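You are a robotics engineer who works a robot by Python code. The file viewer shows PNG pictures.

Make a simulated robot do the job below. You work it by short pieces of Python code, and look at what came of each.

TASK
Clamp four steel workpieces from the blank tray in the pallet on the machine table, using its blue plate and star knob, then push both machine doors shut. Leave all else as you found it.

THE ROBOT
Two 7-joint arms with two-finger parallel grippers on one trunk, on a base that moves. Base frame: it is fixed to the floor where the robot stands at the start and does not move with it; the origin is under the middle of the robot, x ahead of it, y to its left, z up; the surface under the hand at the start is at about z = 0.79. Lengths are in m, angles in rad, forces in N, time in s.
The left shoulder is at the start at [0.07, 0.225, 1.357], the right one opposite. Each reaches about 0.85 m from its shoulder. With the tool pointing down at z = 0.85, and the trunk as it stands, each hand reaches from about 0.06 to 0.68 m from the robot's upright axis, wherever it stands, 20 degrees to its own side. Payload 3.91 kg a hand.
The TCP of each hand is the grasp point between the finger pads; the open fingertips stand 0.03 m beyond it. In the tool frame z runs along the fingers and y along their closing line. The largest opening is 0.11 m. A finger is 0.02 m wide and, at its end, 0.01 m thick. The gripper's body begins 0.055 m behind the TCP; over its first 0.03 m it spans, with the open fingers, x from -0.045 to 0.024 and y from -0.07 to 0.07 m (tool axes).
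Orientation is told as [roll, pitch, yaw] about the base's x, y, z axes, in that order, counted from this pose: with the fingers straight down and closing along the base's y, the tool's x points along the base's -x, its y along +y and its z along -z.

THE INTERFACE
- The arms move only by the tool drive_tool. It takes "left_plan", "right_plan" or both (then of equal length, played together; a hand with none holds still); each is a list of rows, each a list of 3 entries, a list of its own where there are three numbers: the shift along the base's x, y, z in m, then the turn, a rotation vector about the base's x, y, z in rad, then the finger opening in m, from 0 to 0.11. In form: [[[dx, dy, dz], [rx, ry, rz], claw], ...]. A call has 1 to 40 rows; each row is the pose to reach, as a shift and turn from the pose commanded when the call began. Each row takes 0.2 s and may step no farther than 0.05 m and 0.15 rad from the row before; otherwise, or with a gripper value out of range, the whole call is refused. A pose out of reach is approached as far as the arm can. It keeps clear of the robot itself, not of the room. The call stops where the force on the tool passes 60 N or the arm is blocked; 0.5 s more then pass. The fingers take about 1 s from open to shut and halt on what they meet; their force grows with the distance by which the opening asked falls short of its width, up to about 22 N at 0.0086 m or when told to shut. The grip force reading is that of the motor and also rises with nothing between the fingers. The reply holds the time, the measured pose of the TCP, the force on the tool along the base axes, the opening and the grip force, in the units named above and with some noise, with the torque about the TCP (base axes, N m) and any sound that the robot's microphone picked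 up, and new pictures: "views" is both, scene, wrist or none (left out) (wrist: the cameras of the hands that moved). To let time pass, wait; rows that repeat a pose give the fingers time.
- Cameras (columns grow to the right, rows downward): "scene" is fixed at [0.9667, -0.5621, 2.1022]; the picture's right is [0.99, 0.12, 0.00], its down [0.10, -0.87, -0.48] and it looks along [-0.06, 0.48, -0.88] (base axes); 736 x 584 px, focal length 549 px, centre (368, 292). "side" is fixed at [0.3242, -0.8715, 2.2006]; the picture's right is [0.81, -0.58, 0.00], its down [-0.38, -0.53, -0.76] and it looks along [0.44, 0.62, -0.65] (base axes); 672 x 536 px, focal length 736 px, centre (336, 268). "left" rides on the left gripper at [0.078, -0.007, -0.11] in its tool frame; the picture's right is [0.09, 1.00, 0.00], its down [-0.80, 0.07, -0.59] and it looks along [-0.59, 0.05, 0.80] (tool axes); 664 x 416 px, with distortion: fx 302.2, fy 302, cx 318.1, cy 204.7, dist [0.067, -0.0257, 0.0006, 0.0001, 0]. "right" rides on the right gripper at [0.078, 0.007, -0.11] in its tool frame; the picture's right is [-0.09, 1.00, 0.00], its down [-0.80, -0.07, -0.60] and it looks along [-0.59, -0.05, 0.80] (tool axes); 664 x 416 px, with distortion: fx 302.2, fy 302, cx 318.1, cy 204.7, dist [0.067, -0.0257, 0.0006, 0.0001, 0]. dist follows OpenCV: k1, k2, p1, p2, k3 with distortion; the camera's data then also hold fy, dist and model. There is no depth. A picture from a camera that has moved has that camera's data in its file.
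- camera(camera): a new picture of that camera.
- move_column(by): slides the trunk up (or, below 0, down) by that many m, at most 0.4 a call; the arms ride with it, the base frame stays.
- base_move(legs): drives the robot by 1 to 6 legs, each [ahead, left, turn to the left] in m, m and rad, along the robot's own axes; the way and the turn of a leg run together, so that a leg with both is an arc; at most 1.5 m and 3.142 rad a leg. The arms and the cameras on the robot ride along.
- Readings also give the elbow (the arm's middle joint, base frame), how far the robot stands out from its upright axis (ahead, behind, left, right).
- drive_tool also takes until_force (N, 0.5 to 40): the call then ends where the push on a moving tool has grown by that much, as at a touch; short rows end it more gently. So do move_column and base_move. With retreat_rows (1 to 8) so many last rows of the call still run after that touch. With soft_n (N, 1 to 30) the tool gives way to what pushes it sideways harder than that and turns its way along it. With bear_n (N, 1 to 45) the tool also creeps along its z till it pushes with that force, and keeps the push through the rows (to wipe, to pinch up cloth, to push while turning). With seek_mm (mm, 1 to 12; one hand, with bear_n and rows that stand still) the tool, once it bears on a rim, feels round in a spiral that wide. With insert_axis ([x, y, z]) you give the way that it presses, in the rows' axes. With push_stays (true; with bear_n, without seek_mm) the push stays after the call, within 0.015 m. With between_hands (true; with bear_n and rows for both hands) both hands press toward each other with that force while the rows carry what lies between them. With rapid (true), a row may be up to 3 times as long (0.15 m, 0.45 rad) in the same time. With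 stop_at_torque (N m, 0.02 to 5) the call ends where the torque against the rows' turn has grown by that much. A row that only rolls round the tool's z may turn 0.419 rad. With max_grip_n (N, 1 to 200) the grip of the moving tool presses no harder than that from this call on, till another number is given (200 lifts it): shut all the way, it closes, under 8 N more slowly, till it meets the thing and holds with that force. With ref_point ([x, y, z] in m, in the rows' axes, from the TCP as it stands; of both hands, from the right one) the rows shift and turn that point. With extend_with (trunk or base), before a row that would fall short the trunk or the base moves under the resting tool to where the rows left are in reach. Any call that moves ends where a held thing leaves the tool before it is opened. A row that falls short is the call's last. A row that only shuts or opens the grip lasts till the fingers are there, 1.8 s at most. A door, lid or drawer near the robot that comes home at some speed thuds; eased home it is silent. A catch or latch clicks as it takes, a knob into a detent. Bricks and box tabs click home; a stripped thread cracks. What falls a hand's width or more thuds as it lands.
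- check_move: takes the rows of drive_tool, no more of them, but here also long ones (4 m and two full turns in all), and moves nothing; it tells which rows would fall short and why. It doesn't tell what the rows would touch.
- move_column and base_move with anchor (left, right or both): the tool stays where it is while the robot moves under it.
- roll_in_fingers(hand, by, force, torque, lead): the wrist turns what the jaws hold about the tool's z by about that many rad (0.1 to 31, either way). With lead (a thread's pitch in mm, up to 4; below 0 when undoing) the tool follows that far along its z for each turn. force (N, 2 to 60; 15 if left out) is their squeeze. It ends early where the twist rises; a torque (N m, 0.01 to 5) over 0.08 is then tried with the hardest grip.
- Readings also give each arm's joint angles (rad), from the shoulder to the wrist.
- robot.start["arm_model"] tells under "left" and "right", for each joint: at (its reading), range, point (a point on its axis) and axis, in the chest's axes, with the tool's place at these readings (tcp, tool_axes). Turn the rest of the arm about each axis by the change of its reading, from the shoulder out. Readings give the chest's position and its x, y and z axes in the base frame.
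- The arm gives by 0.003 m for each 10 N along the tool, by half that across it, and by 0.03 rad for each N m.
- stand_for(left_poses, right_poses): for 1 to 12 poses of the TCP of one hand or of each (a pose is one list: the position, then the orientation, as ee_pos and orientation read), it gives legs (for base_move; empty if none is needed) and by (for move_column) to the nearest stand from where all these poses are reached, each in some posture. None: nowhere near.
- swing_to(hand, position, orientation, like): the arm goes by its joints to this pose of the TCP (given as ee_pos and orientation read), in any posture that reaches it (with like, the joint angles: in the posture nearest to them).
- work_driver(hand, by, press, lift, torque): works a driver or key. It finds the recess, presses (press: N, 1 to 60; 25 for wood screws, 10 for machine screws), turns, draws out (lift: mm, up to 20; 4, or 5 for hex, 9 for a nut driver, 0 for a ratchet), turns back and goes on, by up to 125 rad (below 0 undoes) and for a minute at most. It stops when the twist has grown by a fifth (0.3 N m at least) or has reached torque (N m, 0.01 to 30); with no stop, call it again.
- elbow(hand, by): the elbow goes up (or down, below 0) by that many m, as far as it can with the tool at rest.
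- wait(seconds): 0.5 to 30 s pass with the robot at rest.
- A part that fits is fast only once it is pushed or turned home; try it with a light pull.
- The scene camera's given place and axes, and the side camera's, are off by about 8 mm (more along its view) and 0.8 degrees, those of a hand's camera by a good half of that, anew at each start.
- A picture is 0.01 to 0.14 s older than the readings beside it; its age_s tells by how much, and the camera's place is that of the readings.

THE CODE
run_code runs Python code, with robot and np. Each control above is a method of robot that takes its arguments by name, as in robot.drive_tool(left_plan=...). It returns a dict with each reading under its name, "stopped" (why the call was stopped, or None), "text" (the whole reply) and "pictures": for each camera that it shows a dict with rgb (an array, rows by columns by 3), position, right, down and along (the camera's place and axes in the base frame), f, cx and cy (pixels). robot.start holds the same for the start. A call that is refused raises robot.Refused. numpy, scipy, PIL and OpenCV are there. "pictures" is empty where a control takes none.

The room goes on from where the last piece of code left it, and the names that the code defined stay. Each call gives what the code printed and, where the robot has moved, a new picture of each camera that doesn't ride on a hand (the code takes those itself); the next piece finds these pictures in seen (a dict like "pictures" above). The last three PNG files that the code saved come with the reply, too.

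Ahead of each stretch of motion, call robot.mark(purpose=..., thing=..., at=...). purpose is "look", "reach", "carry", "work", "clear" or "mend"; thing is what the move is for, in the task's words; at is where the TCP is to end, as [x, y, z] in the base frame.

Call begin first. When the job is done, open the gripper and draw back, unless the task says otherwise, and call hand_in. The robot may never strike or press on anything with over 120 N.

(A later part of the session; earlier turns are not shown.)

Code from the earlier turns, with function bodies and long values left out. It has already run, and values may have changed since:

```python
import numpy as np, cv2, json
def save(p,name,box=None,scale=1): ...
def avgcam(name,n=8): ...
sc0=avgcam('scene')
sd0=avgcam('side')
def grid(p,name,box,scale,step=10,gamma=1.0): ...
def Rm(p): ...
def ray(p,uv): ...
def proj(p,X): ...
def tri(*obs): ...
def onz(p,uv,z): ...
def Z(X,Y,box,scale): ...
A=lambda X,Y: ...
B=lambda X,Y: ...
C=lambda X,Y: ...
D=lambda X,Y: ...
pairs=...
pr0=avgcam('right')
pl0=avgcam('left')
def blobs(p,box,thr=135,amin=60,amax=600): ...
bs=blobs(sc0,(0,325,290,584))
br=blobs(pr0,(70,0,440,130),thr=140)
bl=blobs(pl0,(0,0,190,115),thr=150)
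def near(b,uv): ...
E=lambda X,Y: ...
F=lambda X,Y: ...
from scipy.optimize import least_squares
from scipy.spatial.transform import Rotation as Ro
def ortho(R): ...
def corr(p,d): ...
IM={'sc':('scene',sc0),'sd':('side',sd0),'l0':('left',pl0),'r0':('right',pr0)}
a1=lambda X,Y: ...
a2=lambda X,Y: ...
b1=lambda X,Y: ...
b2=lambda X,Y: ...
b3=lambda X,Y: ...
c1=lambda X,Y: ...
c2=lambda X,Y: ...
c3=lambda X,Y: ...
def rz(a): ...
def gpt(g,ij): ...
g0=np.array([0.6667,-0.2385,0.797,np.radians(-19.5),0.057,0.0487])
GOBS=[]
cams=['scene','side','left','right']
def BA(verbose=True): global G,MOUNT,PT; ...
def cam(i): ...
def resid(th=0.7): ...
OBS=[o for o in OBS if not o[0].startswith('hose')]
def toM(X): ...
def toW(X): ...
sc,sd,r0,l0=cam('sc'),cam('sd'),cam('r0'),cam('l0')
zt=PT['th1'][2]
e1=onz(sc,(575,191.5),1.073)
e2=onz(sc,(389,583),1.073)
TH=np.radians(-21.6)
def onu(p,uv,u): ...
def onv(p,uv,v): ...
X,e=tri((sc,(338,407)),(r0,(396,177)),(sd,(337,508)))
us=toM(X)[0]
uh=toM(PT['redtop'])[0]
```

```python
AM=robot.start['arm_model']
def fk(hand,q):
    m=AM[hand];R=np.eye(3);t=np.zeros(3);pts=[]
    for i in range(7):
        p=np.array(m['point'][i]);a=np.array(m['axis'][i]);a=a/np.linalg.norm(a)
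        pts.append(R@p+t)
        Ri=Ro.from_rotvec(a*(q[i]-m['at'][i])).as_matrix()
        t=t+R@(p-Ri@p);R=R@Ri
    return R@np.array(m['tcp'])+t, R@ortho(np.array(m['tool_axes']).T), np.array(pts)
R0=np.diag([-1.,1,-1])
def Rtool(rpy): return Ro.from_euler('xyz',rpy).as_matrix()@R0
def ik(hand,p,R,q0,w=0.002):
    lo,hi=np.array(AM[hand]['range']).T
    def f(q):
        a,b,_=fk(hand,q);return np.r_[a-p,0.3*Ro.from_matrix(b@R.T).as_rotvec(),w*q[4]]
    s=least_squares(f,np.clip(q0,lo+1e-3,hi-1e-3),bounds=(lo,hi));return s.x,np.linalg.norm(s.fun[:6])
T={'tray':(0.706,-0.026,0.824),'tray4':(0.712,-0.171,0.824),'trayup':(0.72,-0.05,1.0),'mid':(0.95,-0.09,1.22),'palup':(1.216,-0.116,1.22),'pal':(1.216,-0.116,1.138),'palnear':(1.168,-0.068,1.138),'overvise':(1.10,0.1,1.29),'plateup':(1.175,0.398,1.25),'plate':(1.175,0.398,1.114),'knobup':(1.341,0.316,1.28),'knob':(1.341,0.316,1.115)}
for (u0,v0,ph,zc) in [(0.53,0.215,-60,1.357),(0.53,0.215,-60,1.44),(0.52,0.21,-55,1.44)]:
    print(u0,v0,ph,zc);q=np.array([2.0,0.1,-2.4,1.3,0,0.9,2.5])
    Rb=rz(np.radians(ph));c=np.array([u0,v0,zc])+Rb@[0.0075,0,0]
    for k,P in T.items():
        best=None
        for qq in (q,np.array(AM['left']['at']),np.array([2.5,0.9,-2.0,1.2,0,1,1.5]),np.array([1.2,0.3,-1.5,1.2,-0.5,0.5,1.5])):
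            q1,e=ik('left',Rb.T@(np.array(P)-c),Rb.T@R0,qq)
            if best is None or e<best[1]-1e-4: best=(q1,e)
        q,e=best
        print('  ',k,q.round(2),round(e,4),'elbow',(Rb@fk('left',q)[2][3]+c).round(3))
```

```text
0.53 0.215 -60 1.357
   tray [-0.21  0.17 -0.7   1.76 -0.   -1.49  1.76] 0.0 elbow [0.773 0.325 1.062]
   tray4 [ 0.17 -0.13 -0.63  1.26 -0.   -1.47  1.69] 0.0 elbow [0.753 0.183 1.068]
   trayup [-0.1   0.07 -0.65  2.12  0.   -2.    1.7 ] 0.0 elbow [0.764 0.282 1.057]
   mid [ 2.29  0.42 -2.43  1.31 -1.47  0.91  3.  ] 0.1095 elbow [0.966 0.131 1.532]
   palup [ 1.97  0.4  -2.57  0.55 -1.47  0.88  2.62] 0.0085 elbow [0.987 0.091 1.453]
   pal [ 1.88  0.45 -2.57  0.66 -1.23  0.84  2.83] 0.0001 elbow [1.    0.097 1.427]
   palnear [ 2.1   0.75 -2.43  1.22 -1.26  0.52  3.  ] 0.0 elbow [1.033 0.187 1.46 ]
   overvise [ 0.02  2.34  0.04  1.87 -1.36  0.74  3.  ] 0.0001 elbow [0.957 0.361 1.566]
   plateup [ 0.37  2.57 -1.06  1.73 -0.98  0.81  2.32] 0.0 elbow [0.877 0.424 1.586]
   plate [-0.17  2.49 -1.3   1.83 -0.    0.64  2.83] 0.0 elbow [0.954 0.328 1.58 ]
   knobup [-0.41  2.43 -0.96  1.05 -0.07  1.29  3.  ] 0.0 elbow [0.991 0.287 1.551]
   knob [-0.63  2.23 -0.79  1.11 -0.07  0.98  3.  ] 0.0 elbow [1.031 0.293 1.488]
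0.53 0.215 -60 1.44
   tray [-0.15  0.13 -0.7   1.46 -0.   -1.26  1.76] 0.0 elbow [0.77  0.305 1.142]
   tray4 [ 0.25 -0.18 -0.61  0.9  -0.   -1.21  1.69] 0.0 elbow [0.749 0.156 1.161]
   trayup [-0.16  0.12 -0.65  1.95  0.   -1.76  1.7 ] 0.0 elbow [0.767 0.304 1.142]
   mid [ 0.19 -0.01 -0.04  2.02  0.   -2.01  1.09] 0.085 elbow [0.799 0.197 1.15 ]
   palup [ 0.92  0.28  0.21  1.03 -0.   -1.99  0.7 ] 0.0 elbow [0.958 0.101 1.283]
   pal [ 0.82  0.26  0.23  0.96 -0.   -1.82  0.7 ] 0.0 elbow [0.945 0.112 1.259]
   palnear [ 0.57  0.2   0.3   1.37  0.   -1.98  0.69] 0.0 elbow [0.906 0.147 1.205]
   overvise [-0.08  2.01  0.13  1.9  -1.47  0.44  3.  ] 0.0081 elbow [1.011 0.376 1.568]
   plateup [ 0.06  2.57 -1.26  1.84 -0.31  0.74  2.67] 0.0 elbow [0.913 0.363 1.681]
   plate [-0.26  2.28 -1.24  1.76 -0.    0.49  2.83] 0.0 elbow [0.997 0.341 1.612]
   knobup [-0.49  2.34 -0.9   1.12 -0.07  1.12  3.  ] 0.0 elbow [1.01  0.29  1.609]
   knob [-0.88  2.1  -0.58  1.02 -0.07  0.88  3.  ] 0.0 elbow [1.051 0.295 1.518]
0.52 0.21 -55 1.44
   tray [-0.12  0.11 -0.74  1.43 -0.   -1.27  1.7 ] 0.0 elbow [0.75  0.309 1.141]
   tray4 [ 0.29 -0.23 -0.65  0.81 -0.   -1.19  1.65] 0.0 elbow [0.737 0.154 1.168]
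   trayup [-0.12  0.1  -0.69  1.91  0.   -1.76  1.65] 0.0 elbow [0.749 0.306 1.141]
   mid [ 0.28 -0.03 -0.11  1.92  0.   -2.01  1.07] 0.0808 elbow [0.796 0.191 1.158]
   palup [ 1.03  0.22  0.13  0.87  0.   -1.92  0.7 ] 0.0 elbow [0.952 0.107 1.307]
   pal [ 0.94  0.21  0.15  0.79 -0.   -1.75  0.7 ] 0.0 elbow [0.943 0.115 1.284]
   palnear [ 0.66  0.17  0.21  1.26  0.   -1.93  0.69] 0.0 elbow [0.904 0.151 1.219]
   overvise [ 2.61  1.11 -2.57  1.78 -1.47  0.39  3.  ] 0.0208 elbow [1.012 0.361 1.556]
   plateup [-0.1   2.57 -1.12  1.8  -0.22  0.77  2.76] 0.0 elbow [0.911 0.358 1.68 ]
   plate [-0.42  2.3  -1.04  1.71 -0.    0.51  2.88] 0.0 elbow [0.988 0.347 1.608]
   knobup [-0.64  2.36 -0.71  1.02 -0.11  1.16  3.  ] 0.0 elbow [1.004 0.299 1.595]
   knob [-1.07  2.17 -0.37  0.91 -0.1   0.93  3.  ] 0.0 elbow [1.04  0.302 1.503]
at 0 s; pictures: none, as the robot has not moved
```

```python
ST=(0.495,0.238,np.radians(-65));zc=1.442
Rb=rz(ST[2]);c=np.array([ST[0],ST[1],zc])+Rb@[0.0075,0,0]
print('blanks',toM(gpt(G,[(0,1),(0,2),(1,1),(1,2),(0,3),(0,4)])))
T={'pre':(0.706,-0.026,0.96,2.4),'tray':(0.706,-0.026,0.824,2.4),'tray4':(0.712,-0.171,0.824,2.4),'m1':(0.85,-0.06,1.0,30),'m2':(0.97,-0.09,1.11,60),'m3':(1.07,-0.12,1.17,80),'palup':(1.192,-0.092,1.23,90),'palnearup':(1.168,-0.068,1.21,90),'pal':(1.216,-0.116,1.138,90),'palnear':(1.168,-0.068,1.138,90),'overvise':(1.3,0.09,1.29,90),'plateup':(1.22,0.398,1.17,90),'plate':(1.175,0.398,1.114,90),'knobup':(1.341,0.316,1.28,90),'knob':(1.341,0.316,1.115,90)}
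q=np.array([-0.15,0.13,-0.7,1.6,0,-1.4,1.76])
for k,P in T.items():
    q,e=ik('left',Rb.T@(np.array(P[:3])-c),Rb.T@rz(np.radians(P[3]))@R0,q)
    if k=='pre': qpre=q.copy()
    print('  ',k,q.round(2),round(e,4),'elbow',(Rb@fk('left',q)[2][3]+c).round(3))
qa=np.array(AM['left']['at'])
for t in np.linspace(0,1,11):
    p,R,pts=fk('left',qa+(qpre-qa)*t);print(p+[0,0,zc],R[:,2],pts[3]+[0,0,zc])
grid(pl0,'a.png',(130,0,290,130),7,gamma=0.5)
grid(sc0,'b.png',(0,120,220,400),4,gamma=0.5)
```

```text
blanks [[ 0.7057 -0.0264  0.8047]
 [ 0.7077 -0.0746  0.8047]
 [ 0.6495 -0.0287  0.8047]
 [ 0.6515 -0.0769  0.8047]
 [ 0.7097 -0.1228  0.8047]
 [ 0.7117 -0.171   0.8047]]
   pre [-0.25  0.14 -0.5   1.91  0.   -1.63  1.7 ] 0.0 elbow [0.736 0.333 1.149]
   tray [-0.18  0.1  -0.51  1.46 -0.   -1.26  1.7 ] 0.0 elbow [0.734 0.309 1.144]
   tray4 [ 0.28 -0.14 -0.46  0.88 -0.   -1.2   1.66] 0.0 elbow [0.726 0.157 1.163]
   m1 [-0.1   0.01 -0.09  1.85  0.   -1.76  1.75] 0.0 elbow [0.728 0.276 1.142]
   m2 [ 0.26  0.04  0.15  1.76  0.   -2.01  2.03] 0.0057 elbow [0.785 0.188 1.158]
   m3 [ 0.58  0.16  0.23  1.43  0.   -2.01  2.25] 0.0147 elbow [0.854 0.128 1.207]
   palup [ 0.88  0.38  0.29  1.07  0.   -2.01  2.23] 0.0046 elbow [0.931 0.112 1.282]
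   palnearup [ 0.73  0.33  0.35  1.25  0.   -2.01  2.23] 0.018 elbow [0.911 0.13  1.245]
   pal [ 0.93  0.38  0.27  0.74  0.   -1.73  2.24] 0.0 elbow [0.935 0.107 1.292]
   palnear [ 0.63  0.3   0.38  1.23  0.   -1.92  2.23] 0.0 elbow [0.895 0.143 1.224]
   overvise [ 0.96  0.73  0.43  0.89  0.   -2.01  1.88] 0.0209 elbow [0.998 0.185 1.333]
   plateup [ 0.11  0.56  1.36  1.48 -0.   -2.01  1.31] 0.0194 elbow [0.903 0.314 1.2  ]
   plate [ 0.06  0.37  1.41  1.63  0.   -2.01  1.29] 0.0 elbow [0.854 0.305 1.17 ]
   knobup [ 0.64  1.01  0.84  0.87  0.   -2.01  1.49] 0.0034 elbow [1.01  0.29  1.334]
   knob [ 0.44  0.85  1.01  0.77 -0.   -1.7   1.49] 0.0 elbow [0.983 0.288 1.279]
[0.5123 0.085  1.4197] [ 0.0079 -0.0012 -1.    ] [0.2693 0.2617 1.6593]
[0.517  0.0204 1.3207] [ 0.0092 -0.067  -0.9977] [0.318  0.2592 1.6002]
[ 0.4967 -0.0584  1.2445] [ 0.0134 -0.2401 -0.9707] [0.35   0.2571 1.5307]
[ 0.4642 -0.1378  1.2026] [ 0.0231 -0.4649 -0.8851] [0.3632 0.2555 1.4554]
[ 0.4393 -0.2009  1.1937] [ 0.0767 -0.6676 -0.7406] [0.3569 0.2545 1.3793]
[ 0.4365 -0.233   1.2004] [ 0.204  -0.7811 -0.5902] [0.3315 0.254  1.3072]
[ 0.4549 -0.2256  1.1976] [ 0.3829 -0.7671 -0.5147] [0.2885 0.254  1.2438]
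[ 0.4759 -0.179   1.1654] [ 0.5311 -0.6286 -0.5682] [0.2306 0.2545 1.1933]
[ 0.472  -0.1024  1.1016] [ 0.5443 -0.4083 -0.7328] [0.1616 0.2555 1.1592]
[ 0.4217 -0.0107  1.0236] [ 0.3595 -0.1748 -0.9166] [0.0857 0.257  1.1438]
[0.3209 0.0797 0.96  ] [ 0.  0. -1.] [0.0081 0.2587 1.1486]
at 0 s; pictures: a.png, b.png
```

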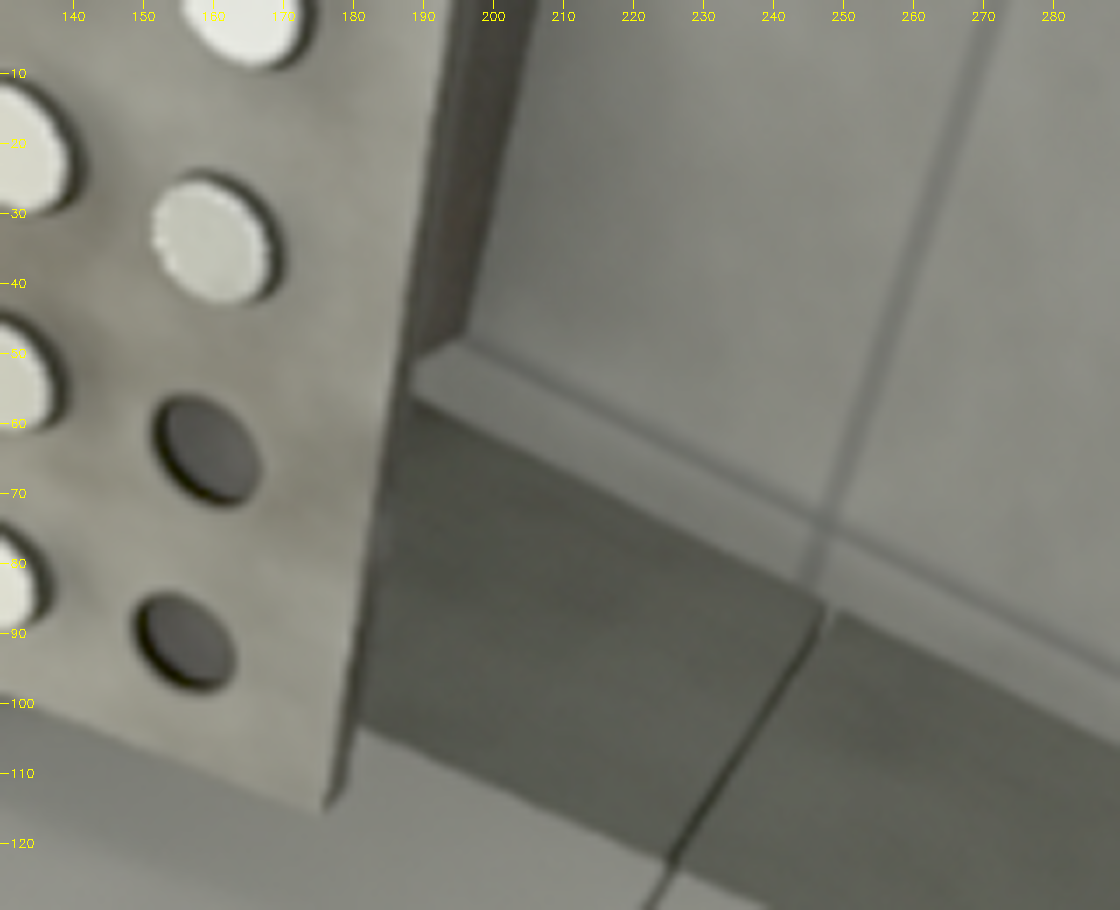

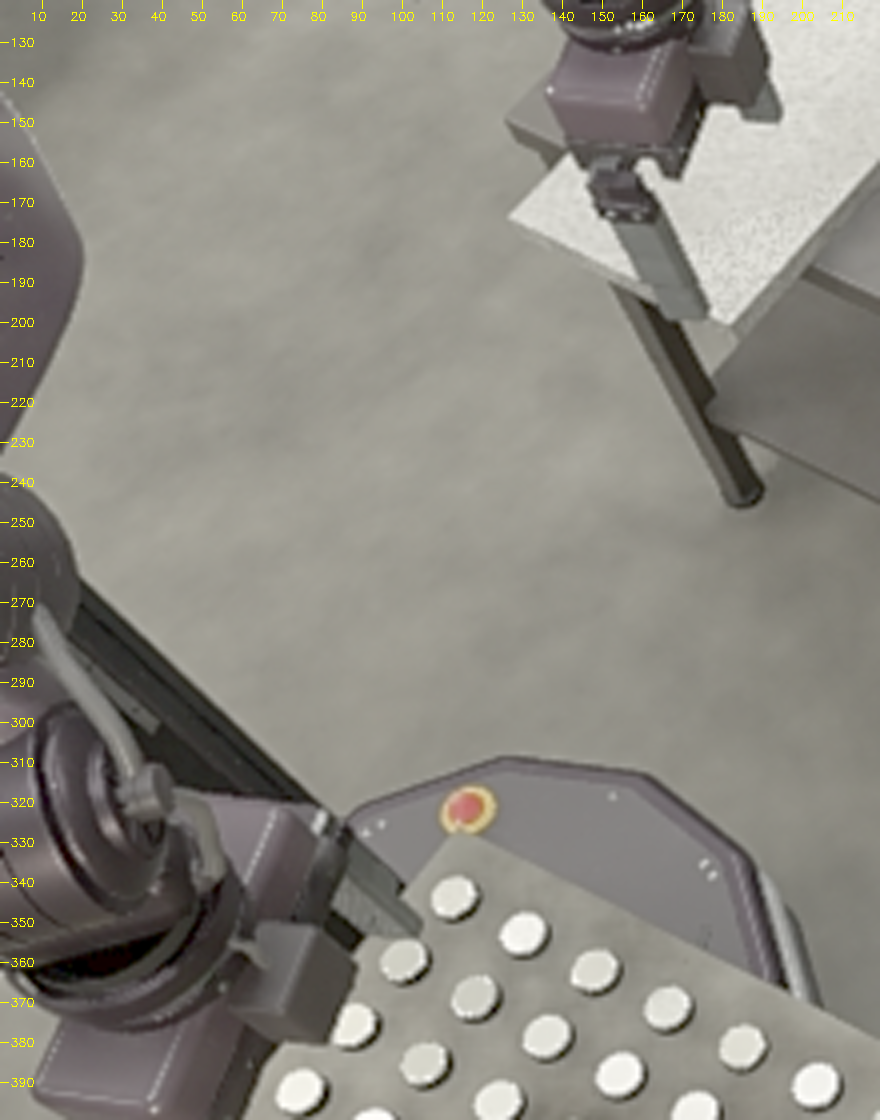

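```python
def planar(r,z,tilt=0):
    def f(x):
        q=np.array([x[0],0,0,x[1],0,x[2],0]);p,R,_=fk('left',q)
        return [p[0]-0.0642-r,p[2]+1.442-z,np.arctan2(R[0,2],-R[2,2])-tilt]
    s=least_squares(f,[0.5,1.2,-1.7]);return s.x,np.linalg.norm(s.fun)
for r in (0.44,0.47,0.5,0.55,0.57,0.59,0.61,0.63,0.65,0.66):
    print(r,[(z,planar(r,z)[0][1:].round(2).tolist()) for z in (1.115,1.14,1.17,1.2,1.23,1.29)])
print(fk('left',np.zeros(7)))
# emulate the stand: what does the robot's own planner say?
def emu(P,ST):
    Rb=rz(ST[2]);p=Rb.T@(np.array(P[:3])-[ST[0],ST[1],0]);y=np.radians(P[3])-ST[2]
    return [float(a) for a in p]+[0,0,float((y+np.pi)%(2*np.pi)-np.pi)]
r=robot.stand_for(left_poses=[emu(T[k],ST) for k in ('tray','palup','pal','palnearup','plate','knob','overvise')]);print(r['text'])
```

```text
0.44 [(1.115, [1.73, -2.03]), (1.14, [1.76, -2.1]), (1.17, [1.79, -2.17]), (1.2, [1.8, -2.25]), (1.23, [1.81, -2.32]), (1.29, [1.81, -2.45])]
0.47 [(1.115, [1.6, -2.0]), (1.14, [1.63, -2.06]), (1.17, [1.66, -2.13]), (1.2, [1.68, -2.2]), (1.23, [1.69, -2.27]), (1.29, [1.68, -2.4])]
0.5 [(1.115, [1.47, -1.96]), (1.14, [1.5, -2.02]), (1.17, [1.52, -2.09]), (1.2, [1.54, -2.16]), (1.23, [1.55, -2.22]), (1.29, [1.55, -2.34])]
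0.55 [(1.115, [1.21, -1.87]), (1.14, [1.24, -1.93]), (1.17, [1.27, -1.99]), (1.2, [1.29, -2.06]), (1.23, [1.3, -2.12]), (1.29, [1.3, -2.22])]
0.57 [(1.115, [1.09, -1.83]), (1.14, [1.12, -1.88]), (1.17, [1.15, -1.95]), (1.2, [1.18, -2.01]), (1.23, [1.19, -2.07]), (1.29, [1.18, -2.17])]
0.59 [(1.115, [0.95, -1.77]), (1.14, [0.99, -1.83]), (1.17, [1.02, -1.89]), (1.2, [1.05, -1.96]), (1.23, [1.06, -2.01]), (1.29, [1.05, -2.11])]
0.61 [(1.115, [0.79, -1.71]), (1.14, [0.83, -1.77]), (1.17, [0.87, -1.83]), (1.2, [0.9, -1.89]), (1.23, [0.91, -1.95]), (1.29, [0.91, -2.04])]
0.63 [(1.115, [0.57, -1.62]), (1.14, [0.63, -1.68]), (1.17, [0.69, -1.75]), (1.2, [0.72, -1.81]), (1.23, [0.74, -1.87]), (1.29, [0.73, -1.96])]
0.65 [(1.115, [0.12, -1.42]), (1.14, [0.26, -1.52]), (1.17, [0.39, -1.62]), (1.2, [0.46, -1.7]), (1.23, [0.49, -1.76]), (1.29, [0.47, -1.84])]
0.66 [(1.115, [0.12, -1.42]), (1.14, [0.12, -1.46]), (1.17, [0.12, -1.5]), (1.2, [0.12, -1.55]), (1.23, [0.22, -1.64]), (1.29, [0.16, -1.7])]
(array([ 0.0678,  0.2255, -0.8497]), array([[-1.    ,  0.0002,  0.004 ],
       [ 0.0002,  1.    , -0.0013],
       [-0.004 , -0.0013, -1.    ]]), array([[ 0.0642,  0.1565,  0.0003],
       [ 0.0642,  0.2265,  0.0002],
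       [ 0.0645,  0.2265, -0.0898],
       [ 0.0855,  0.2263, -0.2997],
       [ 0.0667,  0.2259, -0.5847],
       [ 0.067 ,  0.2259, -0.6597],
       [ 0.0672,  0.2257, -0.7147]]))
legs: [[0.075, 0.075, 0.0]]
by: 0.0
at 0 s; pictures: scene, side
```

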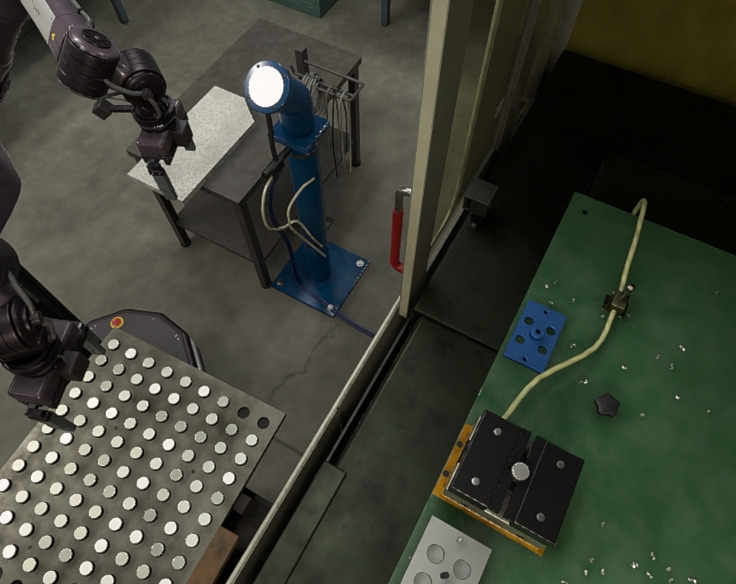

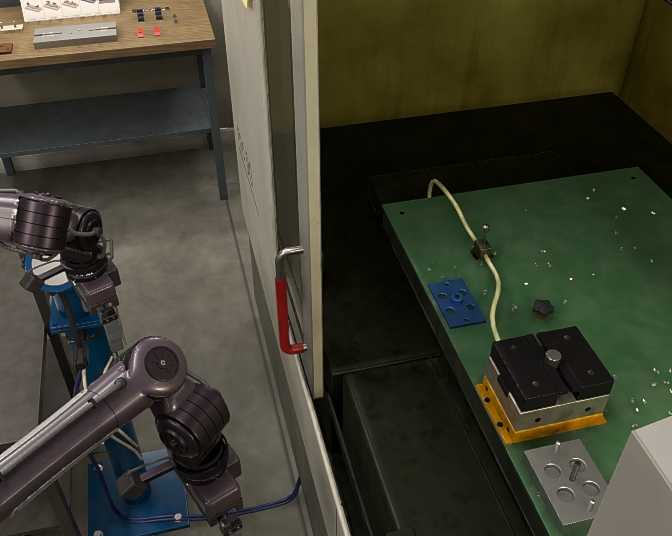

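```python
ST=(0.476,0.231,np.radians(-65))
def fl(a): return [float(x) for x in a]
def show(r,h='left'):
    global LAST
    LAST=r
    print('stop',r['stopped'],'t',r['time_s'],'M',toM(r[h+'_ee_pos']),'ori',r[h+'_orientation'],'F',r[h+'_force'],'Mo',r[h+'_moment'],'w',r[h+'_width'],r[h+'_grasp_force'])
    b=r['robot x, y, heading']
    print('   q',r[h+'_joint angles'],'elb',toM(r[h+'_elbow']),'trunk',r['trunk travel left (down, up)'],'base',toM([b[0],b[1],0])[:2],round(np.degrees(b[2]-TH),2))
B1=gpt(G,[(0,1)])[0]
robot.mark(purpose='reach',thing='first steel workpiece in the blank tray',at=fl([B1[0],B1[1],0.824]))
r=robot.move_column(by=0.086);show(r)
e=emu((0.706,-0.026,0.90,2.4),ST);print(e)
q,err=ik('left',np.array(e[:3])-[0.0075,0,1.443],Rtool(e[3:]),qpre);print(q,err)
try:
    r=robot.swing_to(hand='left',position=e[:3],orientation=e[3:],like=fl(q));show(r);print(r['text'])
except robot.Refused as ex: print('refused',ex)
```

```text
stop None t 1.6 M [0.4568 0.2687 1.4146] ori [0.001, 0.002, 0.0] F [-0.7, 0.4, -0.7] Mo [-0.01, -0.01, 0.01] w 0.1098 0.0
   q [2.416, 0.173, -2.145, 1.33, -1.459, 0.887, 2.527] elb [0.1619 0.343  1.6602] trunk [-0.938, 0.002] base [-0.0015 -0.0003] 21.54
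[0.3301233014687799, 0.09983789775106972, 0.9, 0, 0, 1.1763519158441778]
[-0.269   0.1289 -0.4387  1.7518  0.     -1.4583  1.6326] 1.2182781338730158e-11
stop None t 8.0 M [0.2699 0.2141 0.8999] ori [0.001, -0.002, 1.175] F [0.0, 0.6, 0.4] Mo [-0.04, 0.0, 0.02] w 0.1098 0.0
   q [-0.276, 0.131, -0.433, 1.763, 0.005, -1.457, 1.62] elb [-0.089   0.2389  1.1508] trunk [-0.938, 0.002] base [-0.0015 -0.0003] 21.54
time_s: 8.0
left_ee_pos: [0.3298, 0.0997, 0.8999]
left_orientation: [0.001, -0.002, 1.175]
left_force: [0.0, 0.6, 0.4]
left_moment: [-0.04, 0.0, 0.02]
left_width: 0.1098
left_grasp_force: 0.0
left_joint angles: [-0.276, 0.131, -0.433, 1.763, 0.005, -1.457, 1.62]
left_elbow: [0.0052, 0.2549, 1.1508]
right_ee_pos: [0.5012, -0.3502, 1.4158]
right_orientation: [0.001, 0.002, 0.0]
right_force: [0.2, 0.6, -0.1]
right_moment: [0.02, -0.02, -0.03]
right_width: 0.11
right_grasp_force: 0.1
right_joint angles: [-0.468, 2.552, 0.511, 1.464, -1.461, 0.853, 2.005]
right_elbow: [0.2036, -0.3854, 1.6615]
trunk travel left (down, up): [-0.938, 0.002]
robot x, y, heading: [-0.0015, 0.0003, -0.001]
stands out: [0.551, 0.265, 0.318, 0.463]
chest position: [0.0031, -0.0018, 1.4421]
chest axes: [[1.0, 0.0, -0.0029], [0.0, 1.0, 0.001], [0.0029, -0.001, 1.0]]
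at 8 s; pictures: scene, side
```

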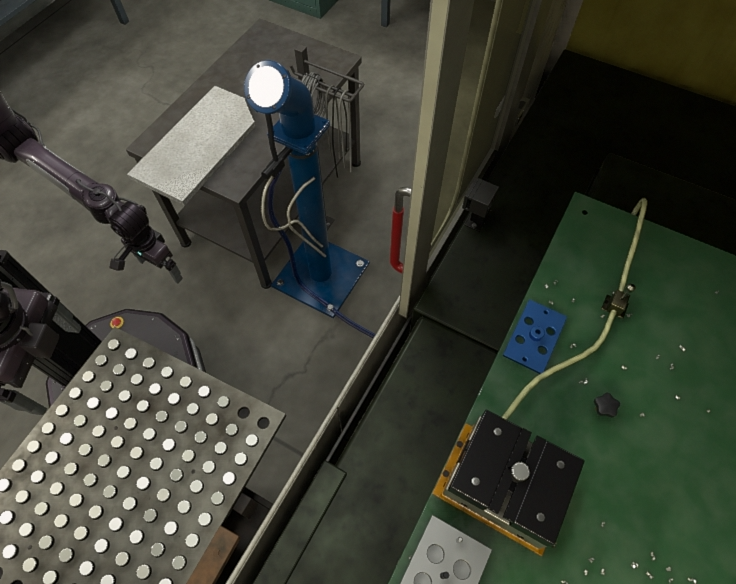

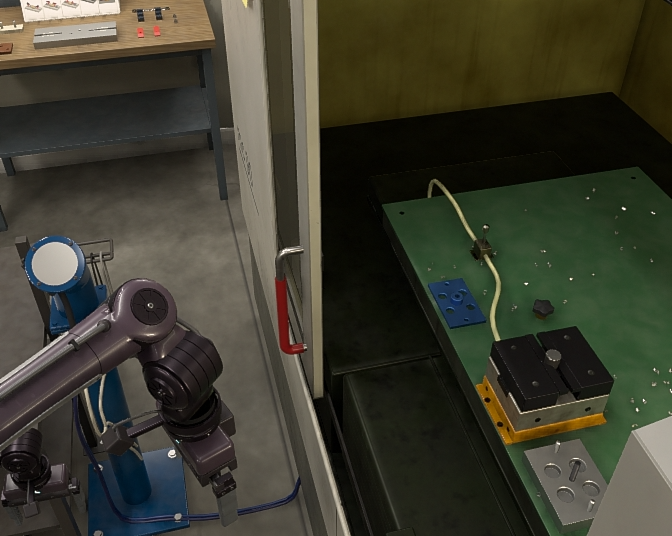

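```python
from scipy.interpolate import PchipInterpolator
SH=np.array([0.709,0.263])
def RM(w):
    # w=(u,v,z,yaw deg,tilt deg (fingers lean away from the shoulder)) -> tool rotation in the machine frame
    d=np.array(w[:2])-SH;d/=np.linalg.norm(d)
    ax=np.array([d[1],-d[0],0])
    return Ro.from_rotvec(ax*np.radians(w[4])).as_matrix()@rz(np.radians(w[3]))@R0
def spline(W,step=0.04,astep=0.12,ease=True,nmin=2):
    W=np.array(W,float)
    d=np.maximum(np.linalg.norm(np.diff(W[:,:3],axis=0),axis=1),1e-4);s=np.r_[0,np.cumsum(d)]
    f=PchipInterpolator(s,W,axis=0);t=np.linspace(0,s[-1],400);P=f(t)
    Rs=Ro.from_matrix([RM(w) for w in P])
    c=np.maximum(np.linalg.norm(np.diff(P[:,:3],axis=0),axis=1)/step,(Rs[1:]*Rs[:-1].inv()).magnitude()/astep)
    c=np.r_[0,np.cumsum(c)];n=max(nmin,int(np.ceil(c[-1])))
    while True:
        w=np.ones(n)
        if ease:
            k=np.arange(n);w=np.minimum(1,np.minimum((k+1)/3,(n-k)/3))
        if w.sum()>=c[-1]: break
        n+=1
    return f(np.interp(np.cumsum(w)/w.sum()*c[-1],c,t))
def rows_from(p0,Rr0,poses):
    return [[fl(p-p0),fl(Ro.from_matrix(R@Rr0.T).as_rotvec()),float(np.clip(g,0,0.11))] for p,R,g in poses]
def emucheck(W,step=0.06,astep=0.2):
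    Rb=rz(ST[2]);P=spline(W,step,astep,ease=False)
    poses=[(Rb.T@(w[:3]-[ST[0],ST[1],0]),Rb.T@RM(w),w[5]) for w in P]
    rows=rows_from(np.array(e[:3]),Rtool(e[3:]),poses)
    r=robot.check_move(left_plan=rows);print(len(rows),r['text']);return P
s0=(0.706,-0.026,0.90,2.4,0,0.04)
P=emucheck([s0,(0.706,-0.026,0.824,2.4,0,0.04),(0.706,-0.026,0.88,2.4,0,0.04),(0.85,-0.06,1.03,35,4,0.04),(1.07,-0.116,1.2,80,10,0.04),(1.216,-0.116,1.21,90,0,0.04),(1.216,-0.116,1.136,90,0,0.04)])
P=emucheck([s0,(0.85,-0.06,1.03,35,4,0.04),(1.07,-0.08,1.18,80,10,0.04),(1.168,-0.068,1.18,90,0,0.04),(1.168,-0.068,1.136,90,0,0.04)])
P=emucheck([s0,(0.85,-0.06,1.03,35,4,0.04),(1.07,-0.08,1.18,80,10,0.04),(1.168,-0.068,1.18,90,0,0.04),(1.17,-0.06,1.26,90,12,0.04),(1.19,0.1,1.29,90,24,0.04),(1.19,0.25,1.25,90,22,0.04),(1.175,0.398,1.16,90,8,0.04),(1.175,0.398,1.114,90,0,0.04)])
P=emucheck([s0,(0.85,-0.06,1.03,35,4,0.04),(1.07,-0.08,1.18,80,10,0.04),(1.192,-0.092,1.225,90,0,0.04),(1.2,-0.07,1.27,90,8,0.04),(1.27,0.1,1.29,90,12,0.04),(1.32,0.25,1.25,90,4,0.04),(1.341,0.316,1.16,90,0,0.04),(1.341,0.316,1.112,90,0,0.04)])
pl1=avgcam('left');pr1=avgcam('right');sc1=avgcam('scene');sd1=avgcam('side')
grid(pl1,'a.png',(0,0,664,416),2,step=50,gamma=0.7);grid(pr1,'b.png',(0,0,664,416),2,step=50,gamma=0.7)
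```

```text
15 every row is in reach
11 every row is in reach
21 left hand would fall short: row 15, 16 (row 15: joint 6 at its end (1 is at the shoulder); short by 0.039 m and 0.035 rad; another posture of the arm reaches the last pose; with extend_with the robot looks for a place from which the rows are in reach)
20 left hand would fall short: row 13, 14 (row 13: joint 6 at its end (1 is at the shoulder); short by 0.059 m and 0.035 rad; another posture of the arm reaches the last pose; with extend_with the robot looks for a place from which the rows are in reach)
at 8 s; pictures: scene, side, a.png, b.png
```

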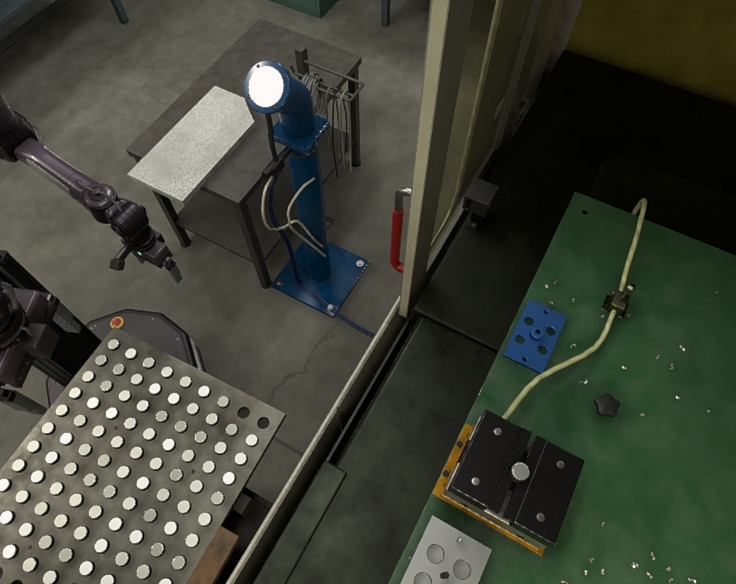

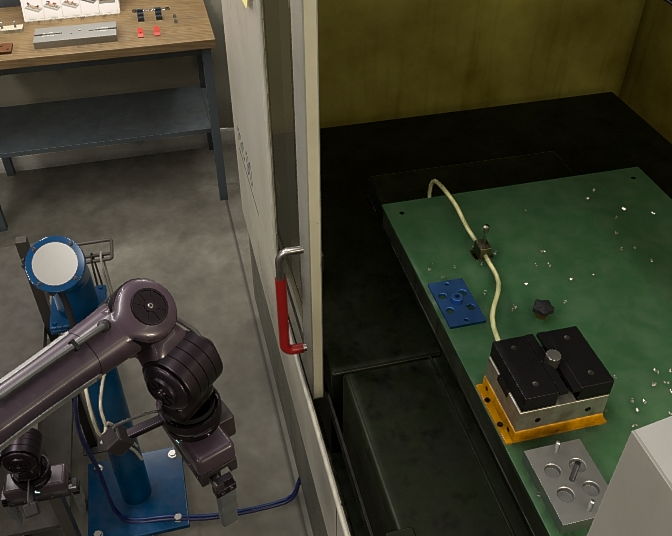

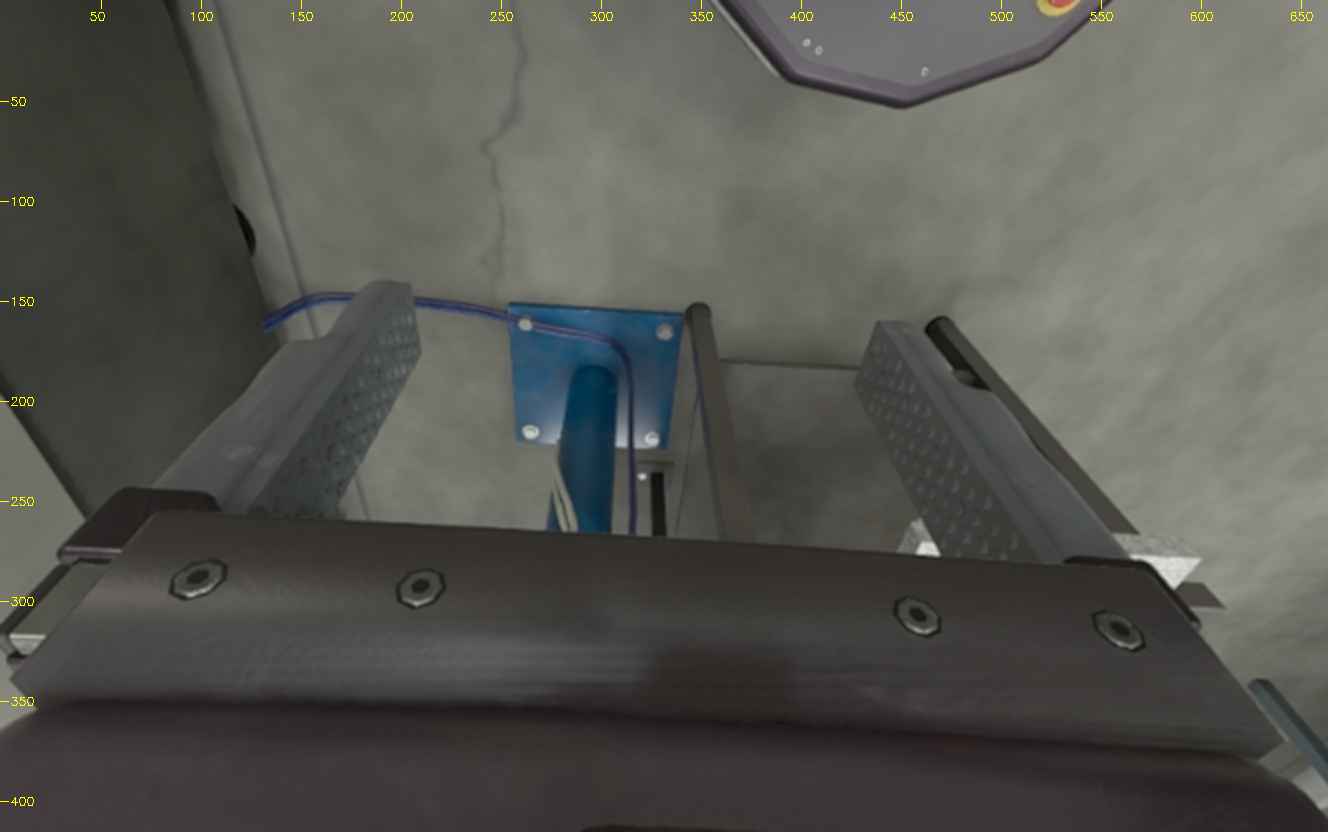

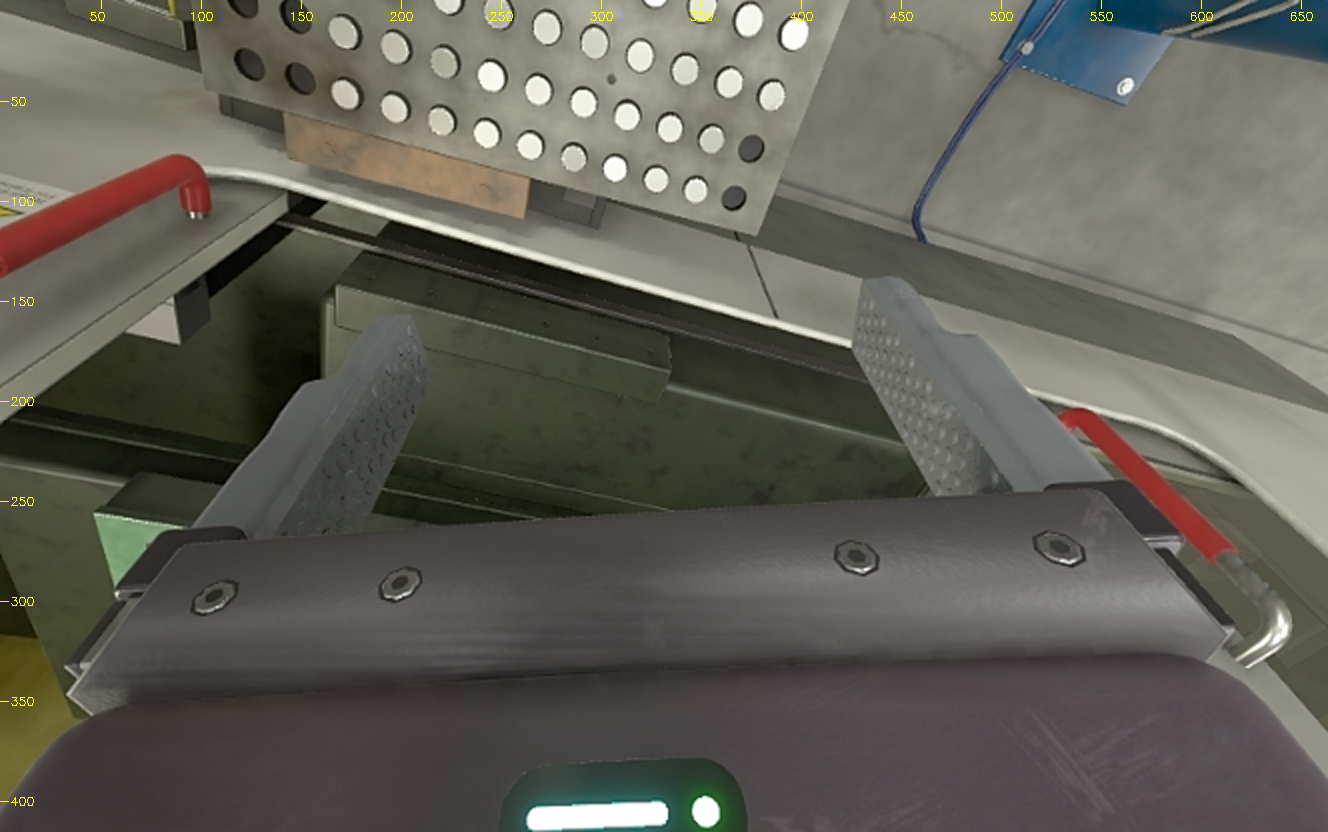

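```python
for r_ in (0.5,0.55,0.6,0.63,0.66,0.69):
    for z in (1.2,1.25,1.29):
        print(r_,z,[(t,planar(r_,z,np.radians(t))[0][1:].round(2).tolist()) for t in (0,10,20,30,40)])
def pol(az,r,z,yaw,tilt,g): return (SH[0]+r*np.cos(np.radians(az)),SH[1]+r*np.sin(np.radians(az)),z,yaw,tilt,g)
pre=[s0,(0.85,-0.06,1.03,35,4,0.04),(1.07,-0.08,1.18,80,10,0.04),(1.192,-0.092,1.215,90,0,0.04)]
P=emucheck(pre+[pol(-35,0.63,1.275,90,0,0.04),pol(-18,0.635,1.285,90,0,0.04),pol(0,0.63,1.27,90,0,0.04),pol(12,0.56,1.18,90,0,0.04),(1.185,0.398,1.125,90,0,0.04),(1.175,0.398,1.114,90,0,0.04)])
P=emucheck(pre+[pol(-35,0.63,1.275,90,0,0.04),pol(-18,0.635,1.285,90,0,0.04),pol(-3,0.635,1.27,90,0,0.04),(1.341,0.316,1.17,90,0,0.04),(1.341,0.316,1.112,90,0,0.04)])
```

```text
0.5 1.2 [(0, [1.54, -2.16]), (10, [1.69, -2.03]), (20, [1.82, -1.88]), (30, [1.93, -1.7]), (40, [2.01, -1.5])]
0.5 1.25 [(0, [1.56, -2.26]), (10, [1.7, -2.14]), (20, [1.84, -2.0]), (30, [1.95, -1.83]), (40, [2.05, -1.64])]
0.5 1.29 [(0, [1.55, -2.34]), (10, [1.7, -2.22]), (20, [1.83, -2.09]), (30, [1.96, -1.93]), (40, [2.06, -1.75])]
0.55 1.2 [(0, [1.29, -2.06]), (10, [1.46, -1.94]), (20, [1.61, -1.81]), (30, [1.73, -1.64]), (40, [1.82, -1.45])]
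0.55 1.25 [(0, [1.3, -2.15]), (10, [1.47, -2.05]), (20, [1.62, -1.92]), (30, [1.75, -1.76]), (40, [1.86, -1.58])]
0.55 1.29 [(0, [1.3, -2.22]), (10, [1.47, -2.12]), (20, [1.62, -2.0]), (30, [1.75, -1.85]), (40, [1.87, -1.68])]
0.6 1.2 [(0, [0.98, -1.93]), (10, [1.19, -1.84]), (20, [1.36, -1.72]), (30, [1.5, -1.57]), (40, [1.61, -1.39])]
0.6 1.25 [(0, [0.99, -2.02]), (10, [1.21, -1.93]), (20, [1.38, -1.82]), (30, [1.53, -1.67]), (40, [1.65, -1.51])]
0.6 1.29 [(0, [0.98, -2.08]), (10, [1.2, -2.0]), (20, [1.38, -1.89]), (30, [1.53, -1.76]), (40, [1.66, -1.59])]
0.63 1.2 [(0, [0.72, -1.81]), (10, [1.0, -1.75]), (20, [1.2, -1.65]), (30, [1.35, -1.51]), (40, [1.47, -1.34])]
0.63 1.25 [(0, [0.74, -1.9]), (10, [1.01, -1.85]), (20, [1.22, -1.75]), (30, [1.38, -1.61]), (40, [1.51, -1.45])]
0.63 1.29 [(0, [0.73, -1.96]), (10, [1.01, -1.91]), (20, [1.22, -1.82]), (30, [1.38, -1.69]), (40, [1.52, -1.54])]
0.66 1.2 [(0, [0.12, -1.55]), (10, [0.75, -1.65]), (20, [1.0, -1.57]), (30, [1.19, -1.45]), (40, [1.32, -1.29])]
0.66 1.25 [(0, [0.24, -1.68]), (10, [0.77, -1.74]), (20, [1.03, -1.66]), (30, [1.22, -1.55]), (40, [1.36, -1.4])]
0.66 1.29 [(0, [0.16, -1.7]), (10, [0.76, -1.8]), (20, [1.02, -1.73]), (30, [1.22, -1.62]), (40, [1.37, -1.47])]
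0.69 1.2 [(0, [0.12, -1.54]), (10, [0.27, -1.44]), (20, [0.76, -1.46]), (30, [0.99, -1.37]), (40, [1.15, -1.22])]
0.69 1.25 [(0, [0.12, -1.62]), (10, [0.35, -1.55]), (20, [0.79, -1.56]), (30, [1.02, -1.46]), (40, [1.19, -1.33])]
0.69 1.29 [(0, [0.12, -1.68]), (10, [0.32, -1.6]), (20, [0.78, -1.62]), (30, [1.03, -1.53]), (40, [1.2, -1.4])]
23 every row is in reach
21 every row is in reach
at 8 s; pictures: scene, side
```

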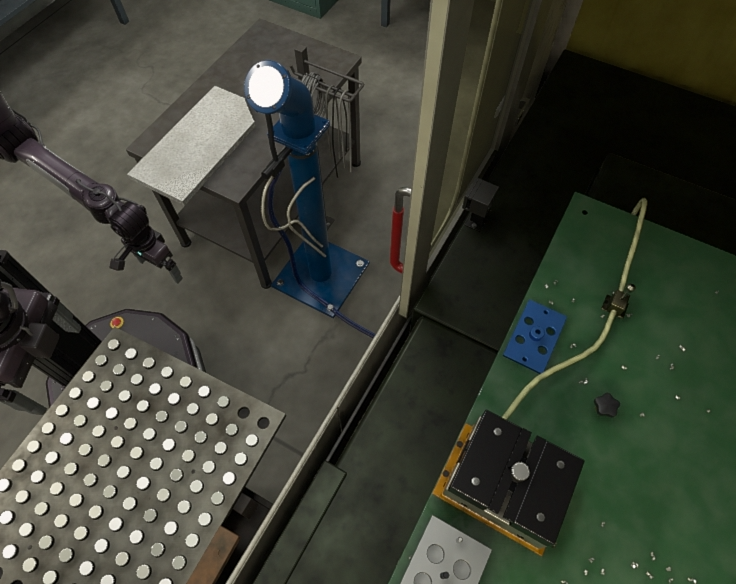

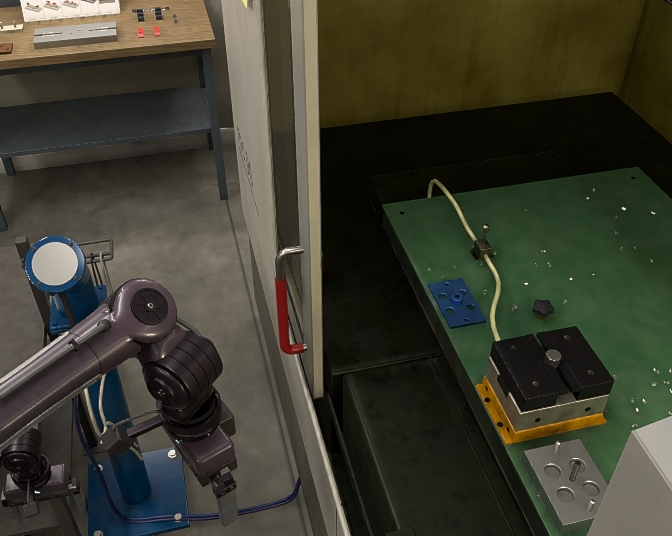

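```python
def baseM(r=None):
    b=(r or LAST)['robot x, y, heading'];m=toM([b[0],b[1],0]);return np.array([m[0],m[1],b[2]-TH])
def leg(a,b,twist=True):
    d=rz(a[2]).T@[b[0]-a[0],b[1]-a[1],0];th=b[2]-a[2]
    if twist and abs(th)>1e-6: d=rz(-th/2)@d/(np.sin(th/2)/(th/2))
    return fl([d[0],d[1],th])
robot.mark(purpose='reach',thing='first steel workpiece in the blank tray',at=fl([B1[0],B1[1],0.824]))
lg=leg(baseM(),(0.16,0.225,np.radians(-15)));print(lg)
r=robot.base_move(legs=[lg]);show(r);print(r['text'])
pl2=avgcam('left');pr2=avgcam('right')
grid(pl2,'a.png',(0,0,664,416),2,step=50,gamma=0.7);grid(pr2,'b.png',(0,0,664,416),2,step=50,gamma=0.7)
```

```text
[0.17708327501227616, 0.21938947845432646, -0.6377905062299246]
stop None t 10.7 M [0.504  0.2404 0.9001] ori [0.0, 0.001, 0.543] F [-0.5, 0.0, -0.1] Mo [0.0, -0.01, 0.04] w 0.1098 0.0
   q [-0.272, 0.129, -0.433, 1.763, 0.005, -1.457, 1.618] elb [0.2292 0.4728 1.1506] trunk [-0.938, 0.002] base [0.1612 0.2261] -14.44
time_s: 10.7
left_ee_pos: [0.5571, 0.038, 0.9001]
left_orientation: [0.0, 0.001, 0.543]
left_force: [-0.5, 0.0, -0.1]
left_moment: [0.0, -0.01, 0.04]
left_width: 0.1098
left_grasp_force: 0.0
left_joint angles: [-0.272, 0.129, -0.433, 1.763, 0.005, -1.457, 1.618]
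left_elbow: [0.3871, 0.3552, 1.1506]
right_ee_pos: [0.4301, -0.4272, 1.4147]
right_orientation: [0.003, 0.004, -0.629]
right_force: [0.0, 0.8, 0.8]
right_moment: [0.02, 0.01, -0.01]
right_width: 0.11
right_grasp_force: 0.0
right_joint angles: [-0.468, 2.552, 0.511, 1.464, -1.461, 0.853, 2.005]
right_elbow: [0.1669, -0.2738, 1.6643]
trunk travel left (down, up): [-0.938, 0.002]
robot x, y, heading: [0.2331, 0.1509, -0.629]
stands out: [0.552, 0.265, 0.318, 0.463]
chest position: [0.2339, 0.1488, 1.4436]
chest axes: [[0.8086, -0.5884, -0.0036], [0.5884, 0.8086, 0.0005], [0.0026, -0.0025, 1.0]]
at 11 s; pictures: scene, side, a.png, b.png
```

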